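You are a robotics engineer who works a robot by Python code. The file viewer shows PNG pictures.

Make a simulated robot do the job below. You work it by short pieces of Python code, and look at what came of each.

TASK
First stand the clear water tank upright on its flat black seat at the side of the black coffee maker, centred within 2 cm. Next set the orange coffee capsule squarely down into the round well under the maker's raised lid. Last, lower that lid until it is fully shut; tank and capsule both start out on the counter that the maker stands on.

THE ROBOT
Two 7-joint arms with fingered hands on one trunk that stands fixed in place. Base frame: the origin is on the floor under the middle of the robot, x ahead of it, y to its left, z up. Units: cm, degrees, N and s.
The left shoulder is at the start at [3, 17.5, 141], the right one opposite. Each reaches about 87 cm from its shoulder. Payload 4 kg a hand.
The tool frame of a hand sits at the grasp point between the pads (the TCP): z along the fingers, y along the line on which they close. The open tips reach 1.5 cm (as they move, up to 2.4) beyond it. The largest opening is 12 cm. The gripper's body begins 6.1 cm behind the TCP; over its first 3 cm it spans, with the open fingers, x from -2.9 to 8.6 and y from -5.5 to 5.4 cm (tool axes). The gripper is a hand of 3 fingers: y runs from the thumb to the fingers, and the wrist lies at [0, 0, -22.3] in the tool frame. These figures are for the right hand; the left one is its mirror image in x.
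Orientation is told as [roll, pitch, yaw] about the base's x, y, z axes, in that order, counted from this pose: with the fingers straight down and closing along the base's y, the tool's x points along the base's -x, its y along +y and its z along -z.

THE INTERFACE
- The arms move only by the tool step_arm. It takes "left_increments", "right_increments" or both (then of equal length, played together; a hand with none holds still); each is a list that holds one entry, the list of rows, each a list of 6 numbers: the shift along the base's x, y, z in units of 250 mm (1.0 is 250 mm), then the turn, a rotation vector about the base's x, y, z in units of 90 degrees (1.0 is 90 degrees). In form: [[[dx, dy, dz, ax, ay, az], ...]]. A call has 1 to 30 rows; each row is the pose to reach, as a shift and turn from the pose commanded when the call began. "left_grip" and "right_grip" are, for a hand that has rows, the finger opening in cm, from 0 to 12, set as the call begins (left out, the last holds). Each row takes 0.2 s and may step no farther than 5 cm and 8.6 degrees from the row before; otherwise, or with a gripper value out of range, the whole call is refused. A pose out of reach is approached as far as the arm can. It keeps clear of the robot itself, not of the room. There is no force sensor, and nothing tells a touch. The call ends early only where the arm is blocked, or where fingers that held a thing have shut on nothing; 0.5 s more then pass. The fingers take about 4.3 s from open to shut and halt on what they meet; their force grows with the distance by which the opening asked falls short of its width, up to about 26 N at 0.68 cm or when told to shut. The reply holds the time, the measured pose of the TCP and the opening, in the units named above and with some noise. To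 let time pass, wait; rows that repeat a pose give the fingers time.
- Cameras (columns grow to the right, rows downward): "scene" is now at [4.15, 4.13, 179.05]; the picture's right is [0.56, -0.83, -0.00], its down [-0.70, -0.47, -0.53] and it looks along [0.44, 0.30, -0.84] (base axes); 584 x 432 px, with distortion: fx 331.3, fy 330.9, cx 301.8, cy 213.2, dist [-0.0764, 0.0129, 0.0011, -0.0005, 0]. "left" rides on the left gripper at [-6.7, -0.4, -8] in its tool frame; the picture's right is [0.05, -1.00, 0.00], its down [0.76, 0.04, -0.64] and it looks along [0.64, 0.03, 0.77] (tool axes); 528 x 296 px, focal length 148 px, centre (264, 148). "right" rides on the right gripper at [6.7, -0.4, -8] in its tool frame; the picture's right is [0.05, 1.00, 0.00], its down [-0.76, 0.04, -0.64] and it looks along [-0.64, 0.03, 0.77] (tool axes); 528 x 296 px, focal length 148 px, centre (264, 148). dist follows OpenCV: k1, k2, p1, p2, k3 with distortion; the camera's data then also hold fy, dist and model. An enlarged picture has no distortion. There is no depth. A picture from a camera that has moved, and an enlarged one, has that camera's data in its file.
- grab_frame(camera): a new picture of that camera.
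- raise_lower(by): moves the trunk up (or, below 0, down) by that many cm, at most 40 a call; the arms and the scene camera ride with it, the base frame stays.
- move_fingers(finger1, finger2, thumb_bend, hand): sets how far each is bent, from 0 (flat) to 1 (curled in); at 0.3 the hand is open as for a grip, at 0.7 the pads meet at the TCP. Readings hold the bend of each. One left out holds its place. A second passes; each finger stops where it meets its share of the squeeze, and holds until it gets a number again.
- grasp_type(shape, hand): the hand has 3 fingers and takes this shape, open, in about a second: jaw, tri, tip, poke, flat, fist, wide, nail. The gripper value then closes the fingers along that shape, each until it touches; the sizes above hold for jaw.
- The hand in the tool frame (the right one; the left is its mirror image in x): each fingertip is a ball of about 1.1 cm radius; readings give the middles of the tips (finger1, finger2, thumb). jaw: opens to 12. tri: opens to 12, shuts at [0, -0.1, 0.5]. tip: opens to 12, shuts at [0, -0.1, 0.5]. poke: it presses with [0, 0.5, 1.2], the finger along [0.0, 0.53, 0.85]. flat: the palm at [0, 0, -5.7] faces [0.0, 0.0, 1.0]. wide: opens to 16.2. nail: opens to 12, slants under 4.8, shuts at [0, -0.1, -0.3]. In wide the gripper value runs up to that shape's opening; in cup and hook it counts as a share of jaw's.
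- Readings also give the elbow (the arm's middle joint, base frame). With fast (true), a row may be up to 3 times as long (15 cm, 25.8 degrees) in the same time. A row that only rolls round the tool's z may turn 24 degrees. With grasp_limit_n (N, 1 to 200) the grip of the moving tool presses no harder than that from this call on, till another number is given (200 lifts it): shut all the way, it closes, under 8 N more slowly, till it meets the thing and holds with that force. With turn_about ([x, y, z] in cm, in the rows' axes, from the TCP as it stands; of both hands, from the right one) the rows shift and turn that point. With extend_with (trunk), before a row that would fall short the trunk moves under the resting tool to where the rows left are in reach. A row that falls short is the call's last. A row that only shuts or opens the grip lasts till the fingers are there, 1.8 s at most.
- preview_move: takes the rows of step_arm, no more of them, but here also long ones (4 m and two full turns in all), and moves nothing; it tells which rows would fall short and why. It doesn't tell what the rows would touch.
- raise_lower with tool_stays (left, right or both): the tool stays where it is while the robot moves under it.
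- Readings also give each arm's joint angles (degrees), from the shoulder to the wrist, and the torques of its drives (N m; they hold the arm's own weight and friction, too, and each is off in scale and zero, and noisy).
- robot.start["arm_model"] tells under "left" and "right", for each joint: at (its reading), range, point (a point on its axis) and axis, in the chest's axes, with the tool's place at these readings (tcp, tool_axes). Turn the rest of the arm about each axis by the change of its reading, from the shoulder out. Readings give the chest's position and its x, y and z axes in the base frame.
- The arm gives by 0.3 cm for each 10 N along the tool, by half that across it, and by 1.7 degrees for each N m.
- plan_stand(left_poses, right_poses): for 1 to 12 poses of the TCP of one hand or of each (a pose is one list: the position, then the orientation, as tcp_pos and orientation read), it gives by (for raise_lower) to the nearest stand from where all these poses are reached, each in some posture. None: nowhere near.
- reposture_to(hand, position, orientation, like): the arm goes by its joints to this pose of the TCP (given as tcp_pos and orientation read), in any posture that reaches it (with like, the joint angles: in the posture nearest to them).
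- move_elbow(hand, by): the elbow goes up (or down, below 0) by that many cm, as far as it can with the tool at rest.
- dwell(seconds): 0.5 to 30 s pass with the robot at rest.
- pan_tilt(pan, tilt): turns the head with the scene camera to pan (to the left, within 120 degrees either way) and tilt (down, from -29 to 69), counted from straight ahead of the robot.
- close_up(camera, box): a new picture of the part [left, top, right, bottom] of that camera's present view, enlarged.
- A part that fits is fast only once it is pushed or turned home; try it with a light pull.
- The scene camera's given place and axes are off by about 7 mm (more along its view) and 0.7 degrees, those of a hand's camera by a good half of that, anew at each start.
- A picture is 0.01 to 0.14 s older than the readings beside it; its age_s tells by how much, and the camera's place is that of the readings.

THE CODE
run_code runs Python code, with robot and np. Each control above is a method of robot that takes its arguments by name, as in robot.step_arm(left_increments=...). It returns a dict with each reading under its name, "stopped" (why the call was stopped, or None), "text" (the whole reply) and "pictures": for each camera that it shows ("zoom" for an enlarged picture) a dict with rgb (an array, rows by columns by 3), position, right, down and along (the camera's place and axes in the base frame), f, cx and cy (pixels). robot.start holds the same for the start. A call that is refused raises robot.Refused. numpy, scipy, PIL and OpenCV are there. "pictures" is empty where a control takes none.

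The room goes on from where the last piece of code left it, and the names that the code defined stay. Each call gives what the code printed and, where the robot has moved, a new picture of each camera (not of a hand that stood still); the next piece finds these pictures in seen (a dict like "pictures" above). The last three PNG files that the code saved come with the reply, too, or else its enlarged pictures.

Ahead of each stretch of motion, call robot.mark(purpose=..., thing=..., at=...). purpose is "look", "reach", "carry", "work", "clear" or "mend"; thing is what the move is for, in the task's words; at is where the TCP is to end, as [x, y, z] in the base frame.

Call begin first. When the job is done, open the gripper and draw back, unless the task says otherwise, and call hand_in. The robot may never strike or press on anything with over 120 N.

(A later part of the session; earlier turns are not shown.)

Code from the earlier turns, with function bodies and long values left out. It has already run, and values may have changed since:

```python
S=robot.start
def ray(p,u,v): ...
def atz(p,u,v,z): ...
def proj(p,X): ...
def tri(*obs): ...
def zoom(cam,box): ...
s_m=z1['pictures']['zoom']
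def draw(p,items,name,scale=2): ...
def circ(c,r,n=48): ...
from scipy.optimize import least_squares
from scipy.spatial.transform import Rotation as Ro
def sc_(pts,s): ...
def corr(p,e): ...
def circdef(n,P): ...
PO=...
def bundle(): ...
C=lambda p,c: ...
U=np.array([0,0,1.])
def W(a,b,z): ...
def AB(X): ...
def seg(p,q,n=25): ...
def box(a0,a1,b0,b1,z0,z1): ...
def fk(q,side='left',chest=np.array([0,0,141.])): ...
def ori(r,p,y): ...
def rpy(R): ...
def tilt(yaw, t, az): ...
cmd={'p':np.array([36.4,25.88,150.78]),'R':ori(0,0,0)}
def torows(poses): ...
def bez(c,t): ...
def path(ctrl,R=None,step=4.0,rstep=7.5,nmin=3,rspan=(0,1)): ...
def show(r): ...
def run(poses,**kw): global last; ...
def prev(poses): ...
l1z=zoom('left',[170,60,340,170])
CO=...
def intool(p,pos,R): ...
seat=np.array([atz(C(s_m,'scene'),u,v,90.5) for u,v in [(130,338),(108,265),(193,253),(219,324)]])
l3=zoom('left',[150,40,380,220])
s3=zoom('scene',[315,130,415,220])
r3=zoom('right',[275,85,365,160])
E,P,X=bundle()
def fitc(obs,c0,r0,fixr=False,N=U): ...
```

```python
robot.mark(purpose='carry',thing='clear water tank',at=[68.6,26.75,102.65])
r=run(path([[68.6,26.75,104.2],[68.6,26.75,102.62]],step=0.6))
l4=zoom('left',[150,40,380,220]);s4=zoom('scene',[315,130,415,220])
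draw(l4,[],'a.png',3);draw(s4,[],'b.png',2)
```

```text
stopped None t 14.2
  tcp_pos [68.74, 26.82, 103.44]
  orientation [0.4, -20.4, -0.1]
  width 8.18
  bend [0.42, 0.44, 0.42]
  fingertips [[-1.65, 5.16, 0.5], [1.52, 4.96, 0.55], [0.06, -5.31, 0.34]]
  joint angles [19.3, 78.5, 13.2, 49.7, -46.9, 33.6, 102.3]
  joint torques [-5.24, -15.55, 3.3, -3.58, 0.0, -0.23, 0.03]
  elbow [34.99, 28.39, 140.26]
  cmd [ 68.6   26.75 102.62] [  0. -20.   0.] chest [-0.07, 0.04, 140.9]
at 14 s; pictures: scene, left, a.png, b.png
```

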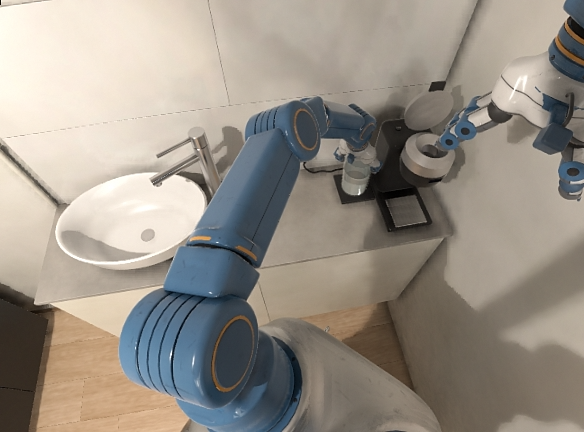

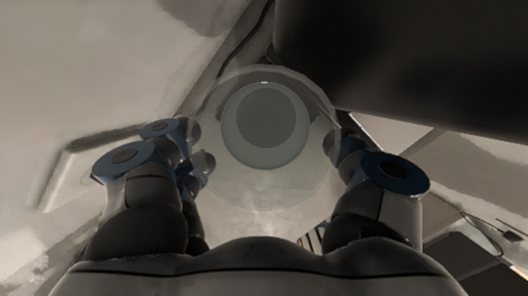

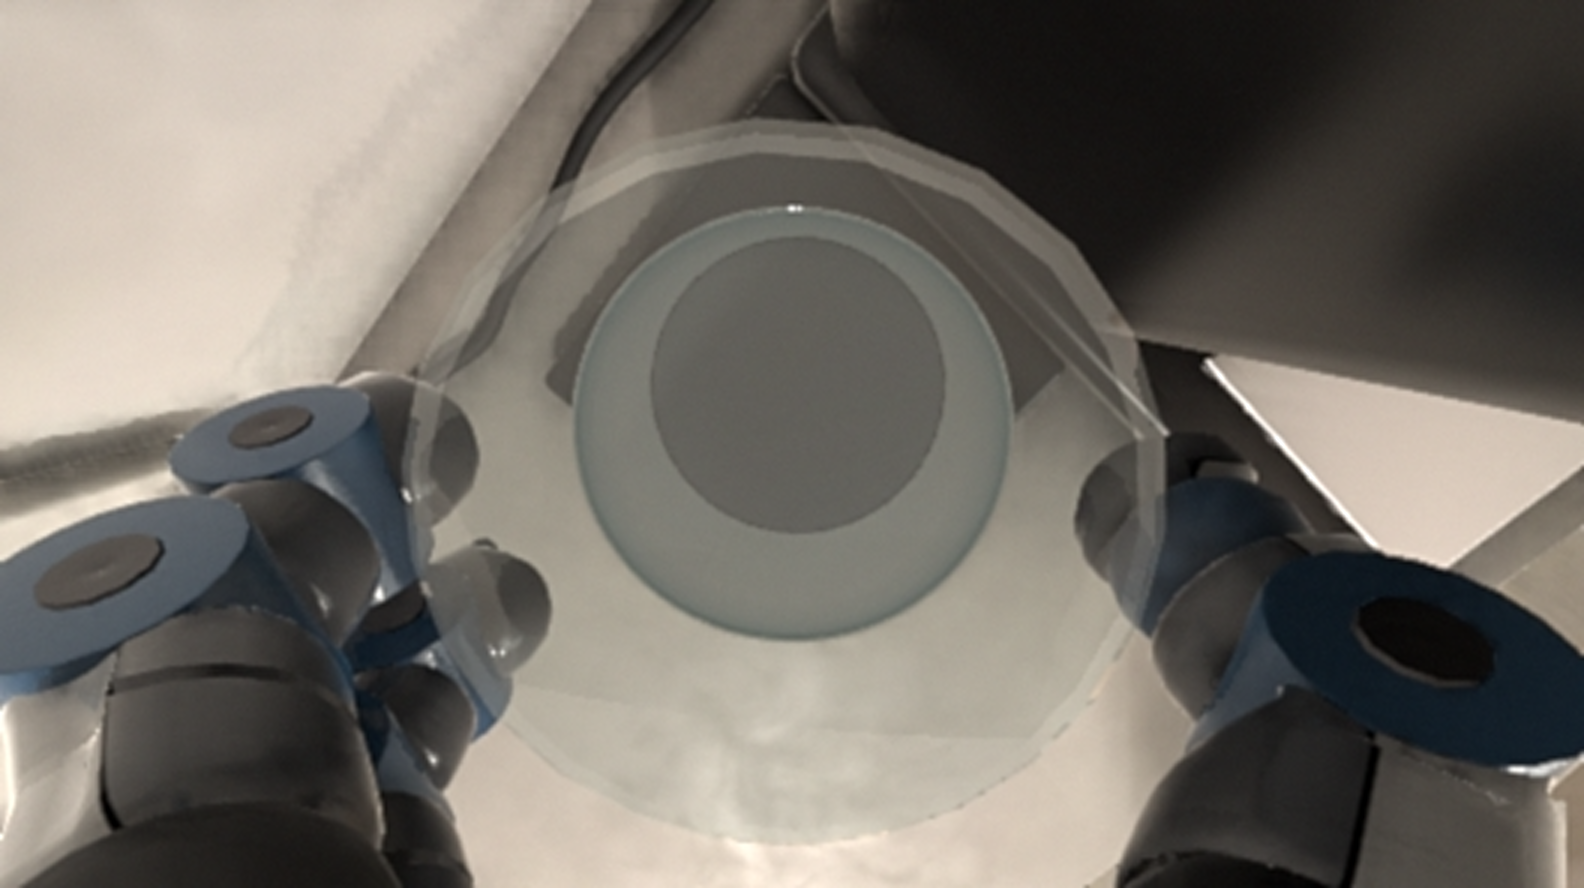

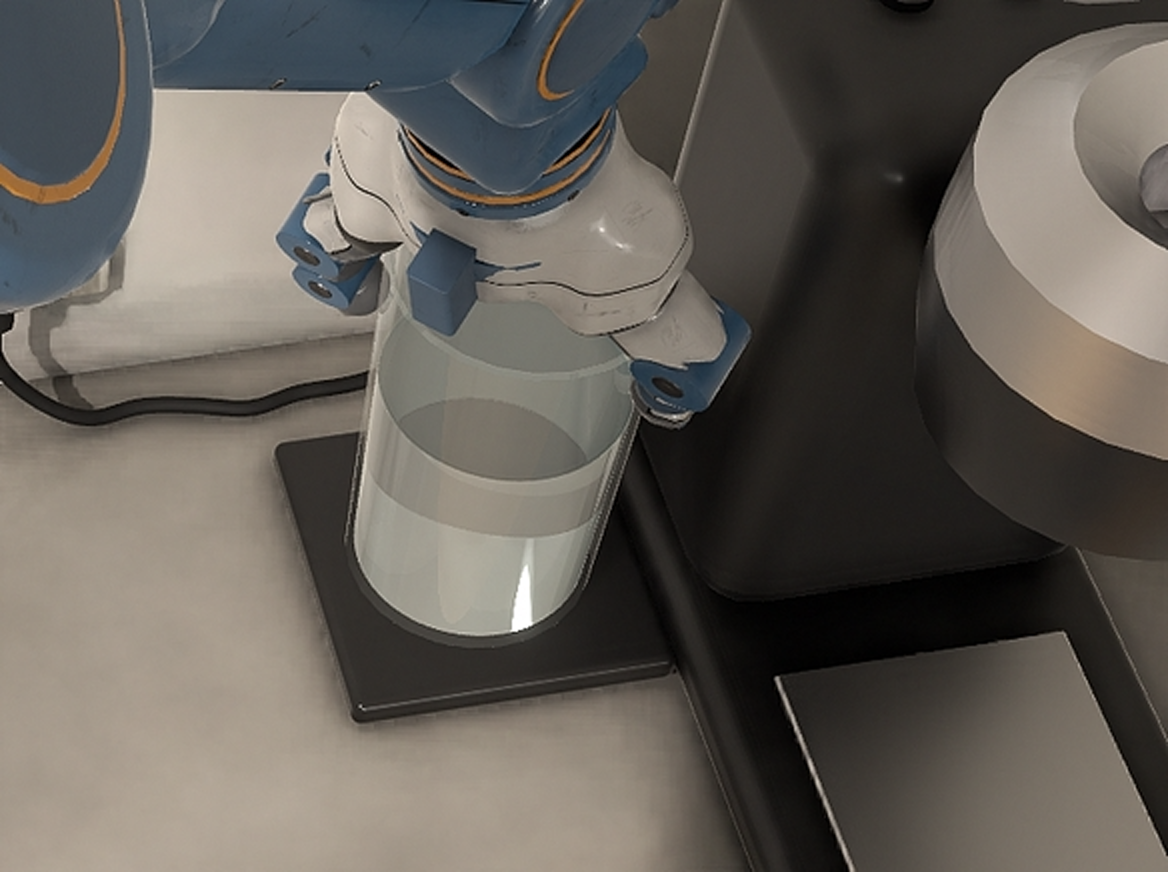

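```python
robot.mark(purpose='clear',thing='clear water tank',at=[66.5,27,110])
r=run([(cmd['p'],cmd['R'])],left_grip=10.4)
assert r['left_width']>9.9
r=run(path([[68.3,26.8,107],[66.5,27,110]],step=2.5))
Rc=tilt(-80,12.5,68)
capc=np.array([44.55,43.05,92.7])
pre=capc+np.array([0,0,5.5])-Rc.apply([0,0,.5])
robot.mark(purpose='reach',thing='orange coffee capsule',at=[44.5,42.9,93.0])
r=run(path([[56,29,112],[45,41,110],pre],Rc,step=4.2),left_grip=6.0)
l5=zoom('left',[150,60,380,220]);s5=zoom('scene',[315,130,415,220])
draw(l5,[(circ(capc,1.83),(255,0,0))],'a.png',3);draw(s5,[],'b.png',2)
```

```text
stopped None t 15.5
  tcp_pos [68.78, 26.77, 102.72]
  orientation [0.1, -20.0, -0.2]
  width 10.43
  bend [0.36, 0.35, 0.35]
  fingertips [[-1.55, 6.3, 0.52], [1.57, 6.28, 0.51], [-0.04, -6.41, 0.23]]
  joint angles [19.6, 79.3, 13.4, 48.9, -46.8, 33.7, 101.8]
  joint torques [-7.33, -19.05, 4.56, -4.76, 0.04, -0.51, 0.01]
  elbow [34.75, 28.42, 140.02]
  cmd [ 68.6   26.75 102.62] [  0. -20.   0.] chest [0.07, -0.01, 140.79]
stopped None t 16.9
  tcp_pos [66.49, 27.1, 110.28]
  orientation [0.1, -20.1, -0.3]
  width 10.43
  bend [0.36, 0.35, 0.35]
  fingertips [[-1.55, 6.3, 0.52], [1.57, 6.28, 0.51], [-0.04, -6.41, 0.23]]
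  joint angles [18.0, 64.2, 10.6, 66.8, -46.1, 31.6, 107.1]
  joint torques [-6.32, -18.07, 5.3, -5.39, 0.12, -0.42, 0.06]
  elbow [33.26, 29.65, 148.39]
  cmd [ 66.5  27.  110. ] [  0. -20.   0.] chest [0.06, 0.0, 140.79]
stopped None t 20.3
  tcp_pos [44.67, 42.94, 98.85]
  orientation [6.6, 10.3, -79.2]
  width 6.0
  bend [0.5, 0.5, 0.5]
  fingertips [[-1.49, 4.03, 0.55], [1.59, 4.03, 0.5], [0.04, -4.16, 0.3]]
  joint angles [36.1, 59.7, 3.0, 92.8, -81.1, 25.2, 49.1]
  joint torques [-4.59, -16.5, 4.22, -3.08, 0.09, 0.1, 0.04]
  elbow [27.83, 38.76, 147.81]
  cmd [44.51 42.95 98.69] [  6.7   10.58 -79.38] chest [-0.04, 0.06, 140.91]
at 20 s; pictures: scene, left, a.png, b.png
```

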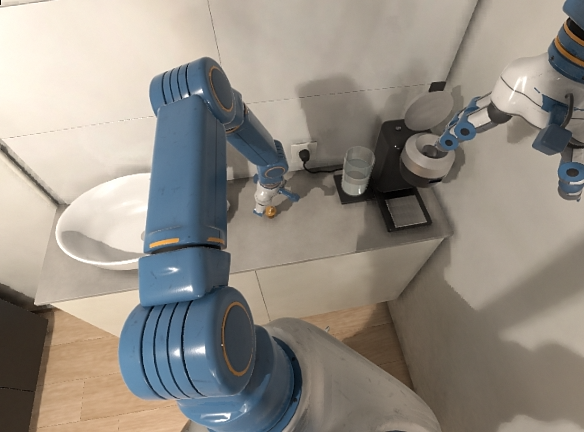

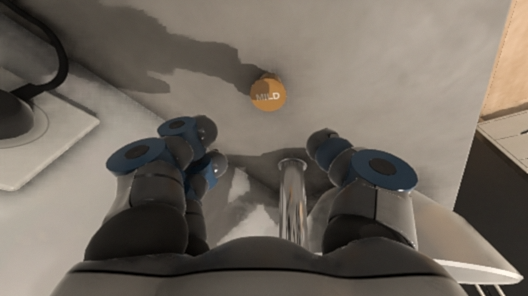

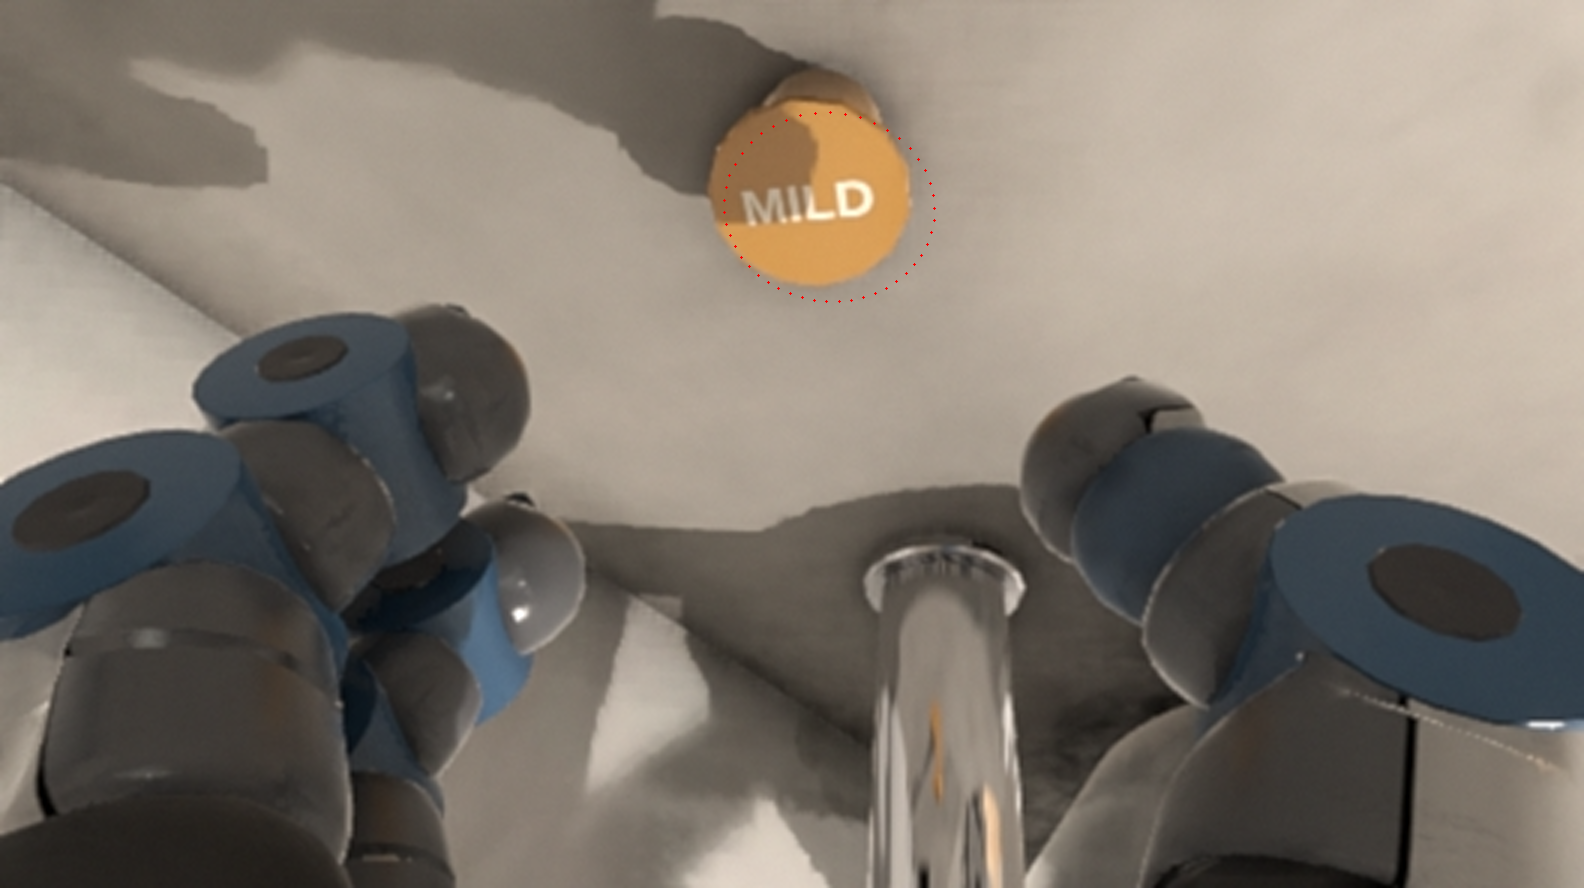

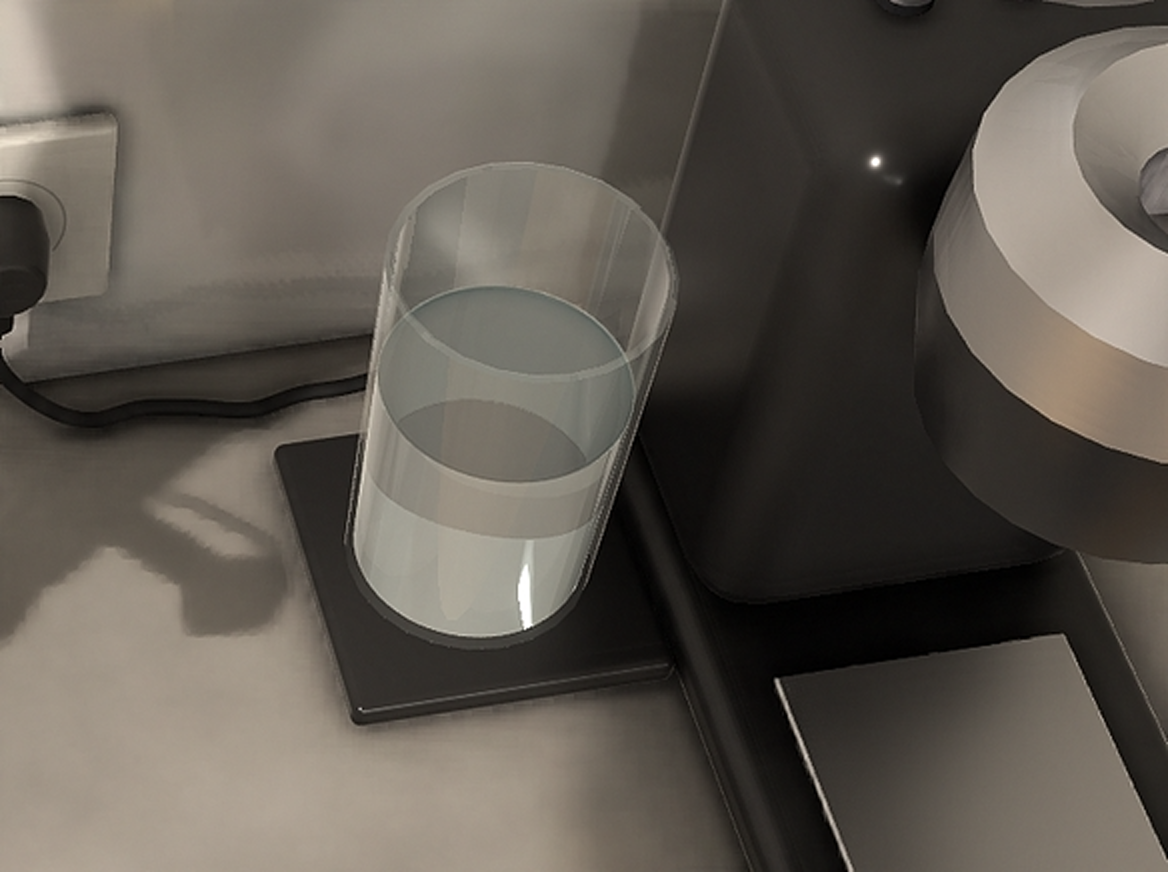

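```python
def meas(r):return np.array(r['left_tcp_pos']),ori(*r['left_orientation'])
t5=intool(l5,*meas(last));t0=intool(S['pictures']['left'],*meas(S))
print(t5['position'],t0['position'],t5['along'],t0['along'])
CO+=[('left',l5,'cap',sc_([(709,195),(718,235),(760,274),(815,285),(865,272),(900,235),(910,195),(903,155),(720,150),(810,103)],3))]
E,P,X=bundle()
FT=[(np.array([-1.5,4.03,.53]),sc_([(490,330),(520,365),(530,400),(515,445),(485,474)],3)),(np.array([1.53,4.03,.52]),sc_([(540,510),(565,527),(585,575),(570,620),(535,650)],3)),(np.array([0,-4.16,.32]),sc_([(1021,480),(1035,435),(1075,402),(1030,520),(1060,557)],3))]
for nm,q in (('raw',t5),('corr',C(t5,'left'))):
    for c,pts in FT:
        o=[]
        for u,v in pts:
            oo,d=ray(q,u,v);w=c-oo;o.append(np.linalg.norm(w-d*(w@d)))
        print(nm,np.array(o))
s5c=zoom('scene',[245,180,305,228]);r5c=zoom('right',[345,45,405,90])
pos,R=meas(last)
tips=pos+R.apply(np.array([f[0] for f in FT]))
def ball(p,c,r=1.1):
    d=c-p['position'];d/=np.linalg.norm(d);e1=np.cross(d,U);e1/=np.linalg.norm(e1);e2=np.cross(d,e1);t=np.linspace(0,6.28,30)[:,None];return c+r*(e1*np.cos(t)+e2*np.sin(t))
for nm,q in (('a',C(s5c,'scene')),('b',C(r5c,'right')),('c',C(l5,'left'))):
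    draw(q,[(ball(q,t),(0,255,0)) for t in tips]+[(circ([P['cx'],P['cy'],P['cz']],P['cr']),(255,0,0))],nm+'.png',2)
```

```text
[-6.59 -0.39 -8.03] [-6.85 -0.21 -8.23] [0.64 0.04 0.76] [0.64 0.04 0.76]
cost 25.842959073118905 337
{'scene': array([-0.1 ,  0.19, -0.42,  0.13, -0.02, -0.25]), 'right': array([-0.38, -0.36, -0.08, -0.1 ,  0.3 ,  0.22]), 'left': array([ 0.04, -0.38,  0.05,  0.11, -0.12, -0.04])}
{'wx': '70.71±0.41', 'wy': '9.28±0.15', 'fz': '119.18±0.42', 'fr': '4.16±0.05', 'hz': '117.62±0.43', 'hr': '2.05±0.04', 'oz': '117.64±0.43', 'orad': '6.36±0.06', 'bz': '114.51±0.50', 'br': '6.61±0.19', 'tx': '39.99±0.08', 'ty': '32.31±0.10', 'tz': '104.04±0.24', 'tr': '4.51±0.03', 'waz': '98.59±0.26', 'war': '4.13±0.03', 'cx': '44.92±0.10', 'cy': '42.97±0.16', 'cz': '92.22±0.32', 'cr': '1.82±0.03', 'lx': '75.40±0.49', 'ly': '13.95±0.19', 'lz': '124.57±0.41', 'lr': '6.27±0.07', 'lang': '91.15±0.75', 'yaw': '44.75±0.24', 'zc': '89.95±0.33', 'af': '45.01±0.13'}
{'s1': array([61.88, 26.83, 89.28]), 's2': array([69.75, 34.92, 90.11]), 'cc': array([71.59, -8.  , 89.71]), 't1': array([62.07,  7.96, 92.1 ]), 't3': array([69.4 , 15.27, 91.87]), 'on': array([ 76.86,  20.29, 114.52]), 'tabL': array([ 74.82,  15.72, 132.71]), 'tabR': array([ 76.72,  13.07, 133.07]), 's4': array([69.14, 18.67, 90.5 ])}
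raw [0.72 0.85 1.01 1.18 1.31]
raw [0.69 0.79 1.07 1.29 1.46]
raw [1.17 0.95 0.76 1.34 1.51]
corr [0.84 0.9  1.   1.09 1.2 ]
corr [0.81 0.86 1.04 1.2  1.35]
corr [1.09 0.94 0.84 1.23 1.38]
at 20 s; pictures: a.png, b.png, c.png
```

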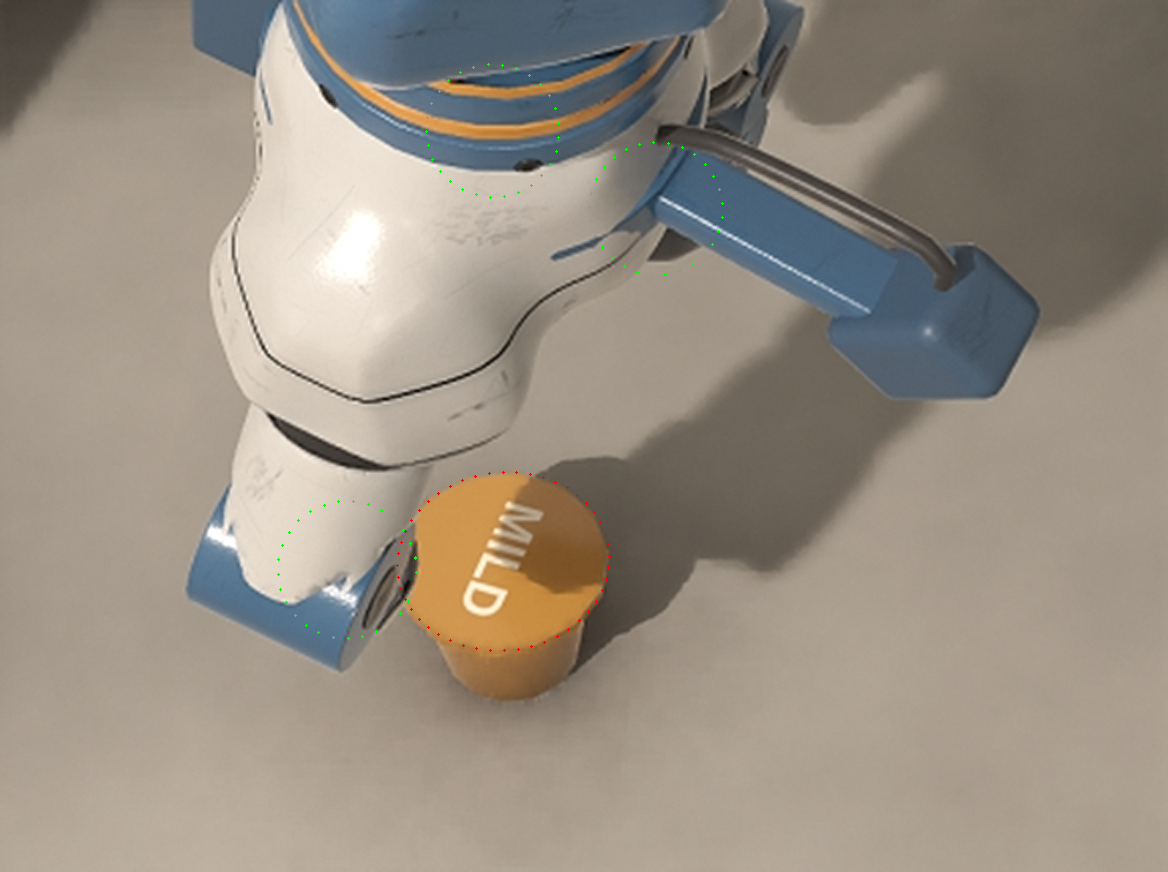

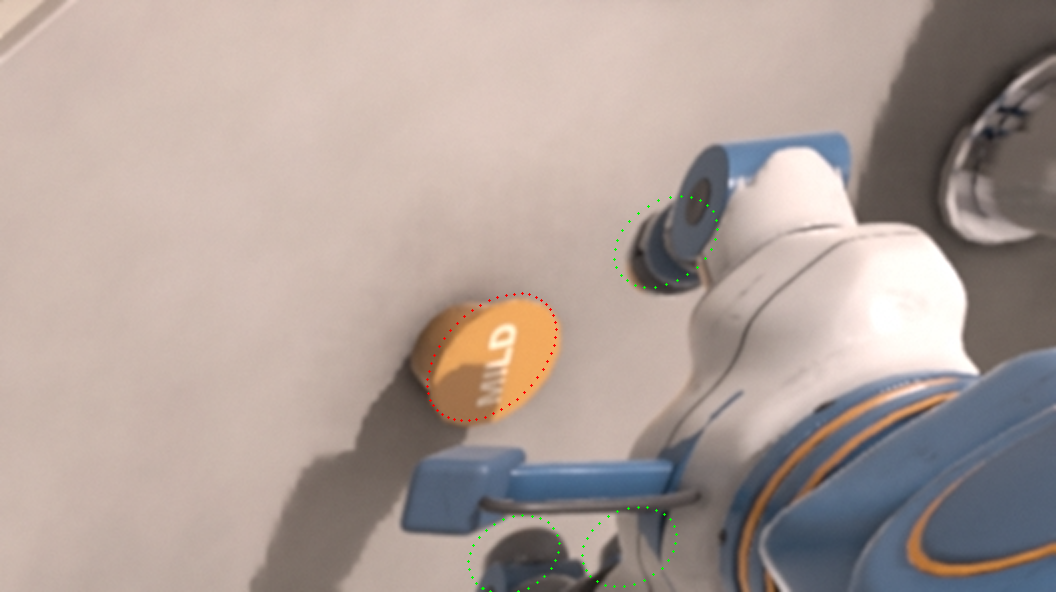

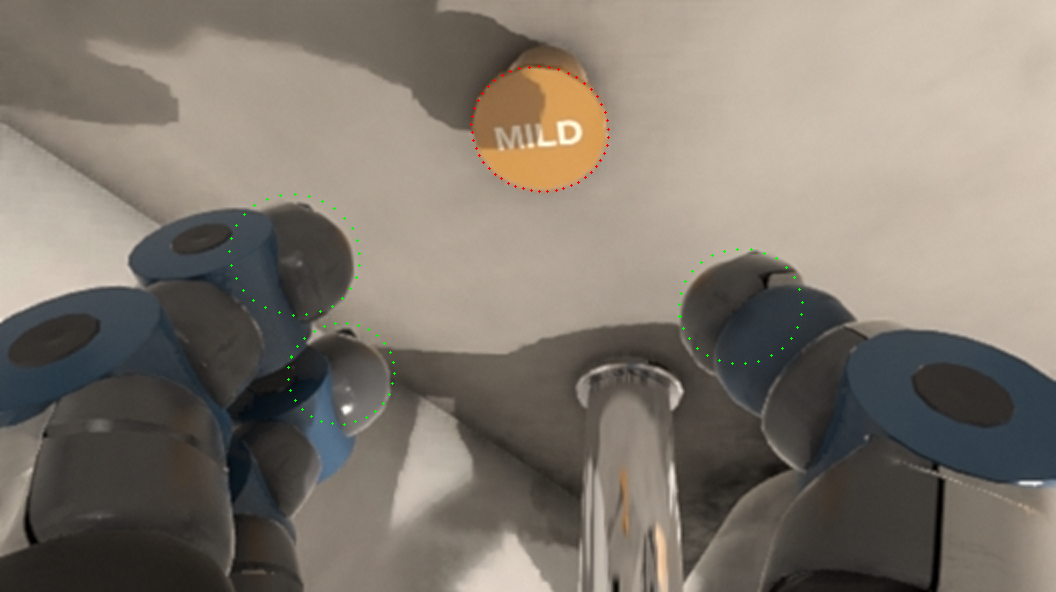

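```python
tt=np.array([[-1.5,2.6,.58],[1.5,2.6,.58],[0,-2.75,.3]]);g_t=np.array([0,.17,.45])
print('tip heights about the grasp point',Rc.apply(tt-g_t)[:,2])
print('bottom',fitc([(C(s5c,'scene'),sc_([(450,668),(480,693),(510,700),(545,692),(572,670)],2)),(C(l5,'left'),sc_([(770,93),(790,75),(820,68),(850,78),(872,100)],3))],[44.9,43,89.6],1.15))
capc=np.array([44.9,42.9,92.2])
off=np.array([.1,.05,.17])
tgt=capc-Rc.apply(g_t)-off
robot.mark(purpose='reach',thing='orange coffee capsule',at=[round(float(v),1) for v in tgt])
r=run(path([[tgt[0],tgt[1],96],tgt],step=1.6),left_grip=4.8)
l6=zoom('left',[190,90,340,210]);r6=zoom('right',[345,45,405,90])
pos,R=meas(last);tips=pos+R.apply(np.array(last['left_fingertips']))
for nm,q in (('b',C(r6,'right')),('c',C(l6,'left'))):
    draw(q,[(ball(q,t),(0,255,0)) for t in tips]+[(circ([P['cx'],P['cy'],P['cz']],P['cr']),(255,0,0))],nm+'.png',3)
```

```text
tip heights about the grasp point [-0.12  0.43 -0.19]
bottom (array([44.95, 43.04, 89.46,  1.18]), np.float64(0.017))
stopped None t 21.7
  tcp_pos [44.62, 42.86, 92.42]
  orientation [6.6, 10.3, -79.1]
  width 4.78
  bend [0.54, 0.54, 0.54]
  fingertips [[-1.49, 3.45, 0.43], [1.6, 3.36, 0.42], [0.01, -3.62, 0.42]]
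  joint angles [37.0, 69.8, 1.6, 84.3, -85.5, 23.2, 52.7]
  joint torques [-5.61, -16.02, 3.8, -3.32, 0.07, 0.14, 0.03]
  elbow [28.95, 38.58, 142.16]
  cmd [44.6  42.73 92.45] [  6.7   10.58 -79.38] chest [-0.03, 0.08, 141.12]
at 22 s; pictures: scene, left, b.png, c.png
```

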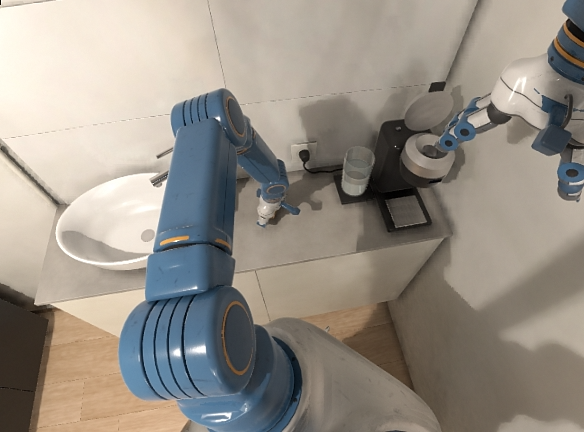

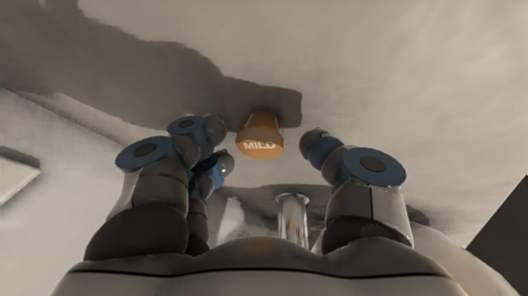

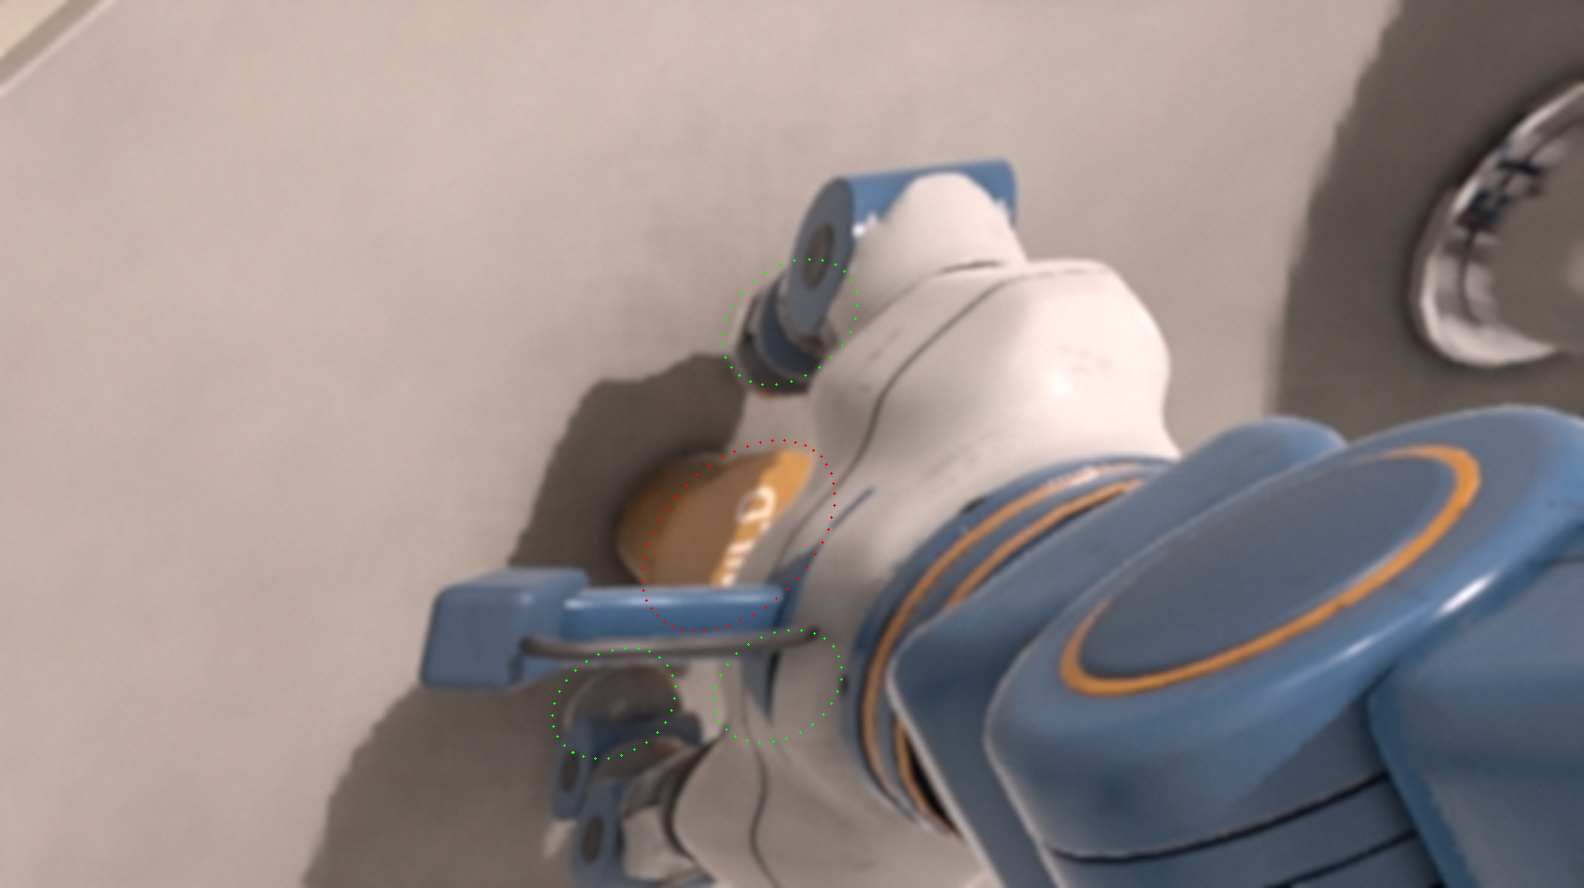

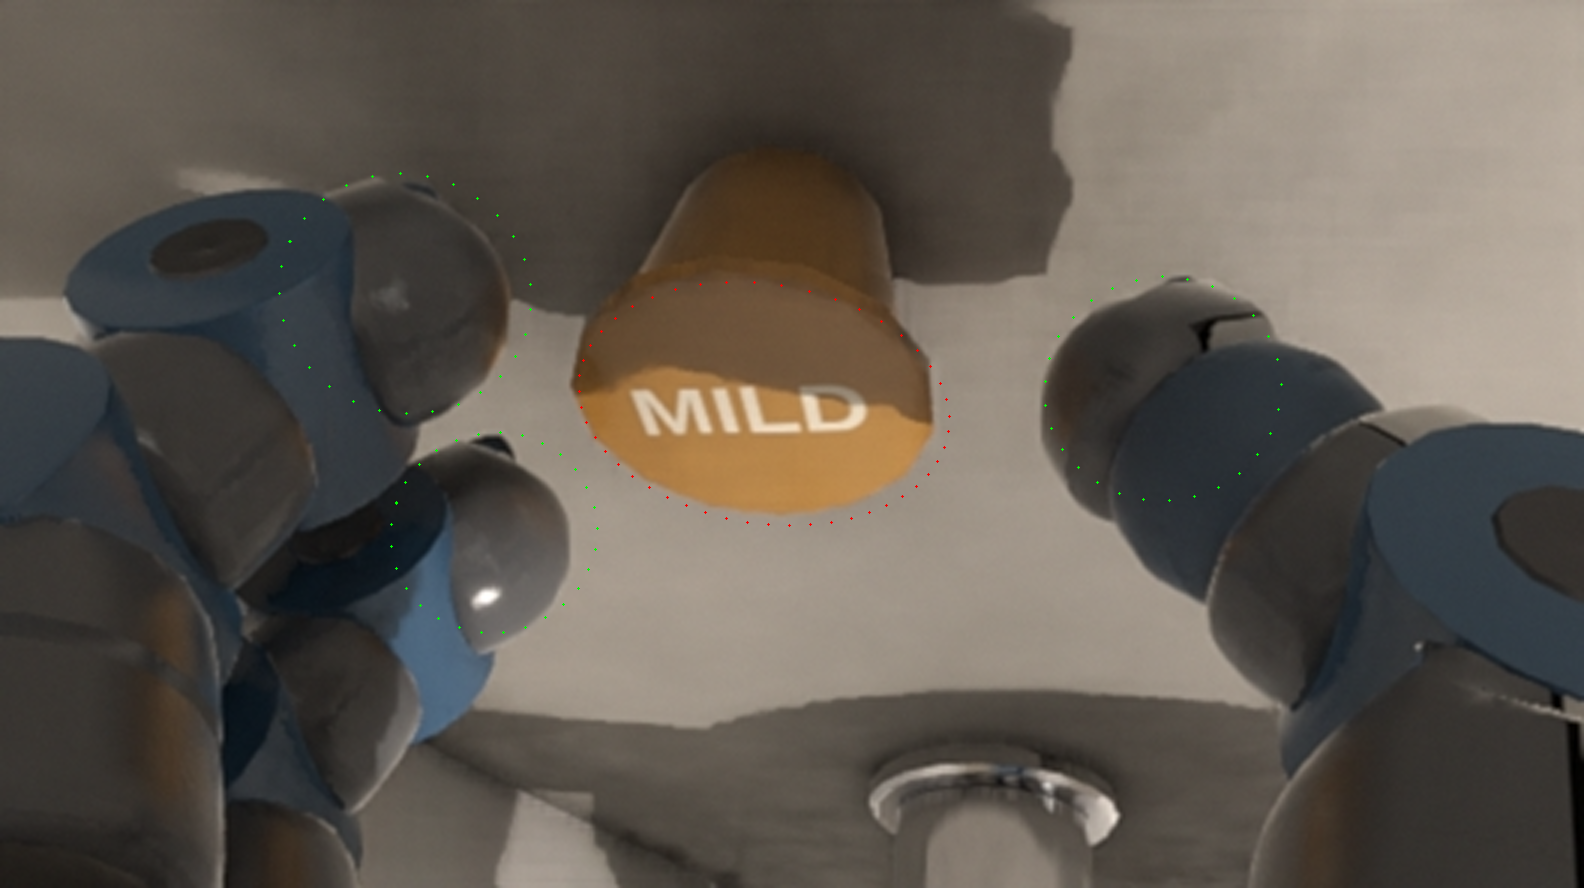

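```python
q=C(l6,'left')
cpts=sc_([(571,385),(590,432),(640,477),(700,503),(780,514),(850,500),(905,470),(933,425),(925,370),(880,318),(815,290),(740,279),(665,292),(610,328)],3)
cc,e=fitc([(q,cpts)],capc,1.82,True);print(cc,e)
def fits(q,pts,c0,r=1.1,prior=.15):
    def res(c):
        o=[]
        for u,v in pts:
            oo,d=ray(q,u,v);w=c-oo;o.append((np.linalg.norm(w-d*(w@d))-r)/.03)
        return np.r_[o,(c-c0)/prior]
    return least_squares(res,c0).x
for t,pts in zip(tips,[[(450,203),(490,245),(510,305),(495,365),(450,410)],[(525,460),(558,495),(570,545),(552,605),(505,645)],[(1090,316),(1055,355),(1041,410),(1055,470),(1090,510)]]):
    c=fits(q,sc_(pts,3),t);print(t,c,'rel capsule top',c-cc[:3],np.linalg.norm((c-cc[:3])[:2]).round(2))
print('capsule in tool',R.inv().apply(cc[:3]-pos),intool(l6,pos,R)['position'])
```

```text
[45.02 43.21 91.94  1.82] 0.048
[48.31 42.08 92.12] [48.48 42.13 92.25] rel capsule top [ 3.46 -1.08  0.31] 3.62
[47.65 45.05 92.68] [47.87 45.08 92.91] rel capsule top [2.85 1.87 0.97] 3.41
[41.11 42.35 91.6 ] [41.14 42.45 91.82] rel capsule top [-3.88 -0.76 -0.12] 3.96
capsule in tool [0.18 0.4  0.57] [-6.7  -0.27 -8.16]
at 22 s; pictures: none, as the robot has not moved
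```

```python
t2=cmd['p']+np.array([.15,.12,-.42])
r=run([((cmd['p']+t2)/2,cmd['R']),(t2,cmd['R'])])
r=run([(cmd['p'],cmd['R'])],left_grip=0,grasp_limit_n=5)
l7=zoom('left',[190,90,340,210]);draw(l7,[],'a.png',3)
```

```text
stopped None t 22.4
  tcp_pos [44.82, 42.79, 92.29]
  orientation [6.6, 10.3, -79.2]
  width 4.78
  bend [0.54, 0.54, 0.54]
  fingertips [[-1.49, 3.45, 0.43], [1.6, 3.36, 0.42], [0.01, -3.75, 0.4]]
  joint angles [37.2, 70.4, 1.9, 83.3, -84.9, 23.4, 51.7]
  joint torques [-5.32, -16.56, 3.29, -3.13, -0.08, -0.04, 0.17]
  elbow [28.74, 38.62, 141.75]
  cmd [44.75 42.85 92.03] [  6.7   10.58 -79.38] chest [-0.01, 0.09, 141.12]
stopped None t 24.3
  tcp_pos [44.72, 42.85, 92.27]
  orientation [6.7, 10.3, -79.2]
  width 2.4
  bend [0.61, 0.61, 0.63]
  fingertips [[-1.62, 2.43, 0.54], [1.6, 2.4, 0.52], [-0.01, -2.16, 0.22]]
  joint angles [37.2, 70.3, 1.8, 83.4, -85.0, 23.3, 51.9]
  joint torques [-5.02, -16.35, 3.41, -2.57, -0.04, -0.01, 0.09]
  elbow [28.62, 38.69, 141.76]
  cmd [44.75 42.85 92.03] [  6.7   10.58 -79.38] chest [-0.04, 0.06, 141.12]
at 24 s; pictures: scene, left, a.png
```

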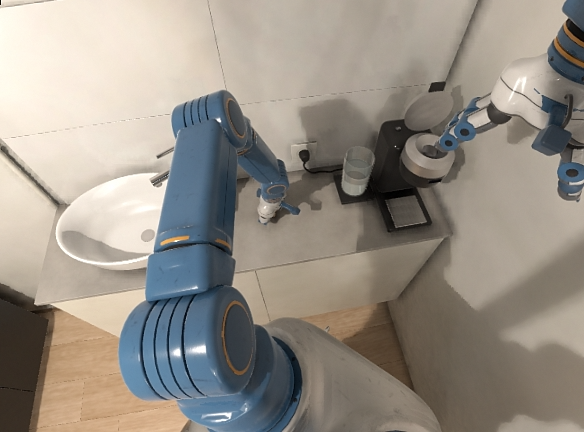

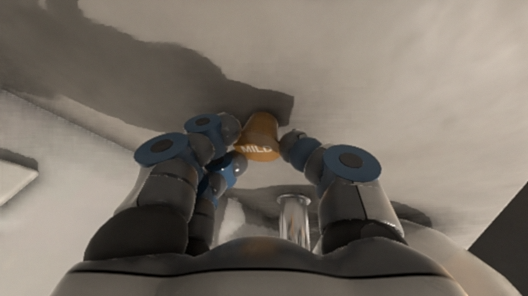

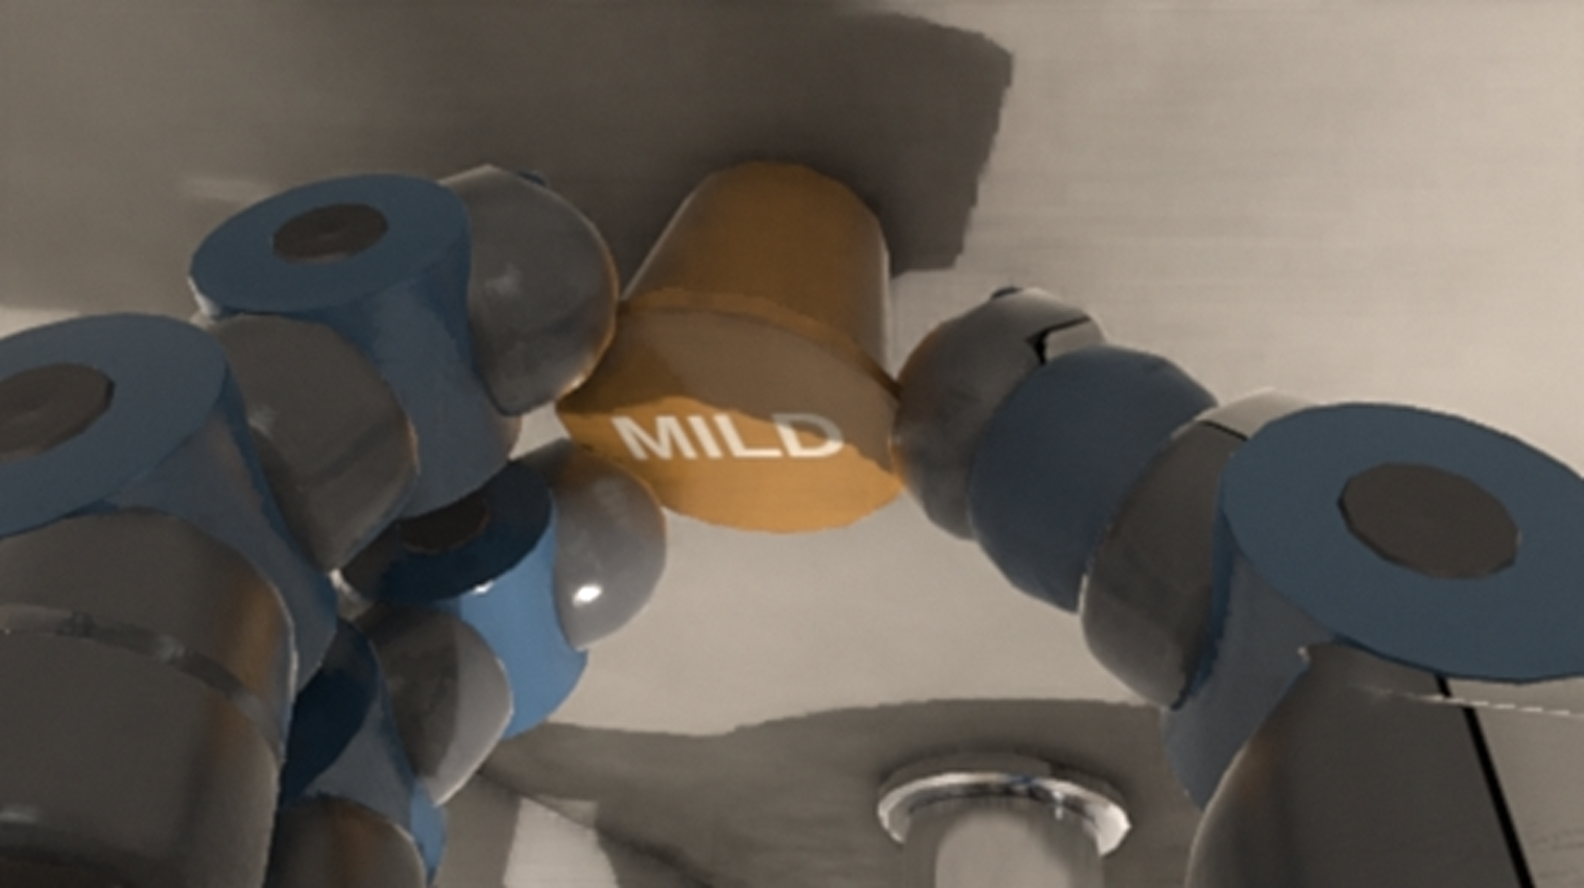

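```python
def cres(q,pts,c,N,r):
    # distance in px from points to the projected circle
    e1=np.cross(N,[1,0,0.2]);e1/=np.linalg.norm(e1);e2=np.cross(N,e1);t=np.linspace(0,2*np.pi,721)[:,None]
    uv=proj(q,c+r*(e1*np.cos(t)+e2*np.sin(t)));o=[];cen=uv.mean(0)
    for p in pts:
        i=np.argmin(np.linalg.norm(uv[:-1]-p,axis=1));d=uv[i+1]-uv[i];n=np.array([d[1],-d[0]])/np.linalg.norm(d)
        if n@(uv[i]-cen)<0:n=-n
        o.append((p-uv[i])@n)
    return np.array(o)
def capfit(q,top,bot,c0,h=2.75,rb=1.18):
    def res(x):
        N=np.array([x[3],x[4],1]);N/=np.linalg.norm(N)
        return np.r_[cres(q,top,x[:3],N,1.81),cres(q,bot,x[:3]-h*N,N,rb)]
    s=least_squares(res,np.r_[c0,0,0],diff_step=None);N=np.array([s.x[3],s.x[4],1]);N/=np.linalg.norm(N)
    print('top',s.x[:3],'lean deg',np.degrees(np.arcsin(N[:2])),'rms',np.sqrt(np.mean(s.fun**2)).round(2));return s.x[:3],N
b6=sc_([(700,172),(735,153),(780,146),(820,153),(855,175),(875,200)],3)
c6,N6=capfit(C(l6,'left'),cpts,b6,cc[:3])
t7=sc_([(557,412),(580,447),(670,513),(725,527),(790,533),(850,524),(895,497),(885,402),(830,355),(765,322),(690,309),(625,313)],3)
b7=sc_([(700,183),(735,165),(775,162),(815,171),(850,190),(878,220)],3)
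c7,N7=capfit(C(l7,'left'),t7,b7,cc[:3])
pos,R=meas(last);print('in tool',R.inv().apply(c7-pos),R.inv().apply(N7),R.inv().apply(U))
for t in last['left_fingertips']:
    d=pos+R.apply(t)-c7;print('tip height over top',(d@N7).round(2),'radial',np.linalg.norm(d-N7*(d@N7)).round(2))
```

```text
top [44.99 43.11 92.03] lean deg [-2.05  0.71] rms 0.85
top [45.3  43.16 92.14] lean deg [5.59 3.64] rms 0.39
in tool [0.16 0.61 0.23] [ 0.22  0.22 -0.95] [ 0.18  0.11 -0.98]
tip height over top -0.28 radial 2.55
tip height over top 0.44 radial 2.27
tip height over top -0.63 radial 2.7
at 24 s; pictures: none, as the robot has not moved
```

```python
Nt=np.array([.215,.225,-.95]);Nt/=np.linalg.norm(Nt);ct=np.array([.1,.5,.25])
def upright(R,Nt):
    n=R.apply(Nt);ax=np.cross(n,U);return Ro.from_rotvec(ax/np.linalg.norm(ax)*np.arcsin(np.linalg.norm(ax)))*R
Rw=upright(ori(0,0,-142),Nt)
well=np.array([70.6,9.3,117.6])
hov=well+np.array([-.3,0,7.2])-Rw.apply(ct);print(hov,rpy(Rw))
ps=path([[44.7,42.9,110],[50,27,129],[65,13,128],hov],Rw,step=4.0,rspan=(.08,.92))
pv=prev(ps)
if 'every row is in reach' in pv['text']:
    robot.mark(purpose='carry',thing='orange coffee capsule',at=[70.2,9.7,120.2])
    r=run(ps)
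    l8=zoom('left',[170,45,360,185]);s8=zoom('scene',[390,100,470,180]);r8=zoom('right',[262,130,332,205])
    draw(l8,[],'a.png',3);draw(s8,[],'b.png',2);draw(r8,[],'c.png',3)
```

```text
[ 69.86   9.64 124.9 ] [  13.32   12.42 -140.54]
every row is in reach
left fingertips at the last pose, as now bent (base frame): [[70.3, 6.8, 124.7], [72.7, 8.7, 125.4], [68.7, 11.4, 124.2]]
stopped None t 28.8
  tcp_pos [70.07, 9.59, 125.17]
  orientation [13.6, 12.4, -140.6]
  width 2.26
  bend [0.62, 0.62, 0.64]
  fingertips [[-1.57, 2.35, 0.54], [1.54, 2.27, 0.49], [0.02, -2.14, 0.3]]
  joint angles [5.7, 66.2, 33.3, 52.1, -58.3, 60.4, -22.0]
  joint torques [-6.97, -19.07, 5.96, -4.61, -0.07, -0.47, 0.08]
  elbow [34.68, 22.45, 150.57]
  cmd [ 69.86   9.64 124.9 ] [  13.32   12.42 -140.54] chest [-0.02, 0.08, 141.14]
at 29 s; pictures: scene, left, a.png, b.png, c.png
```

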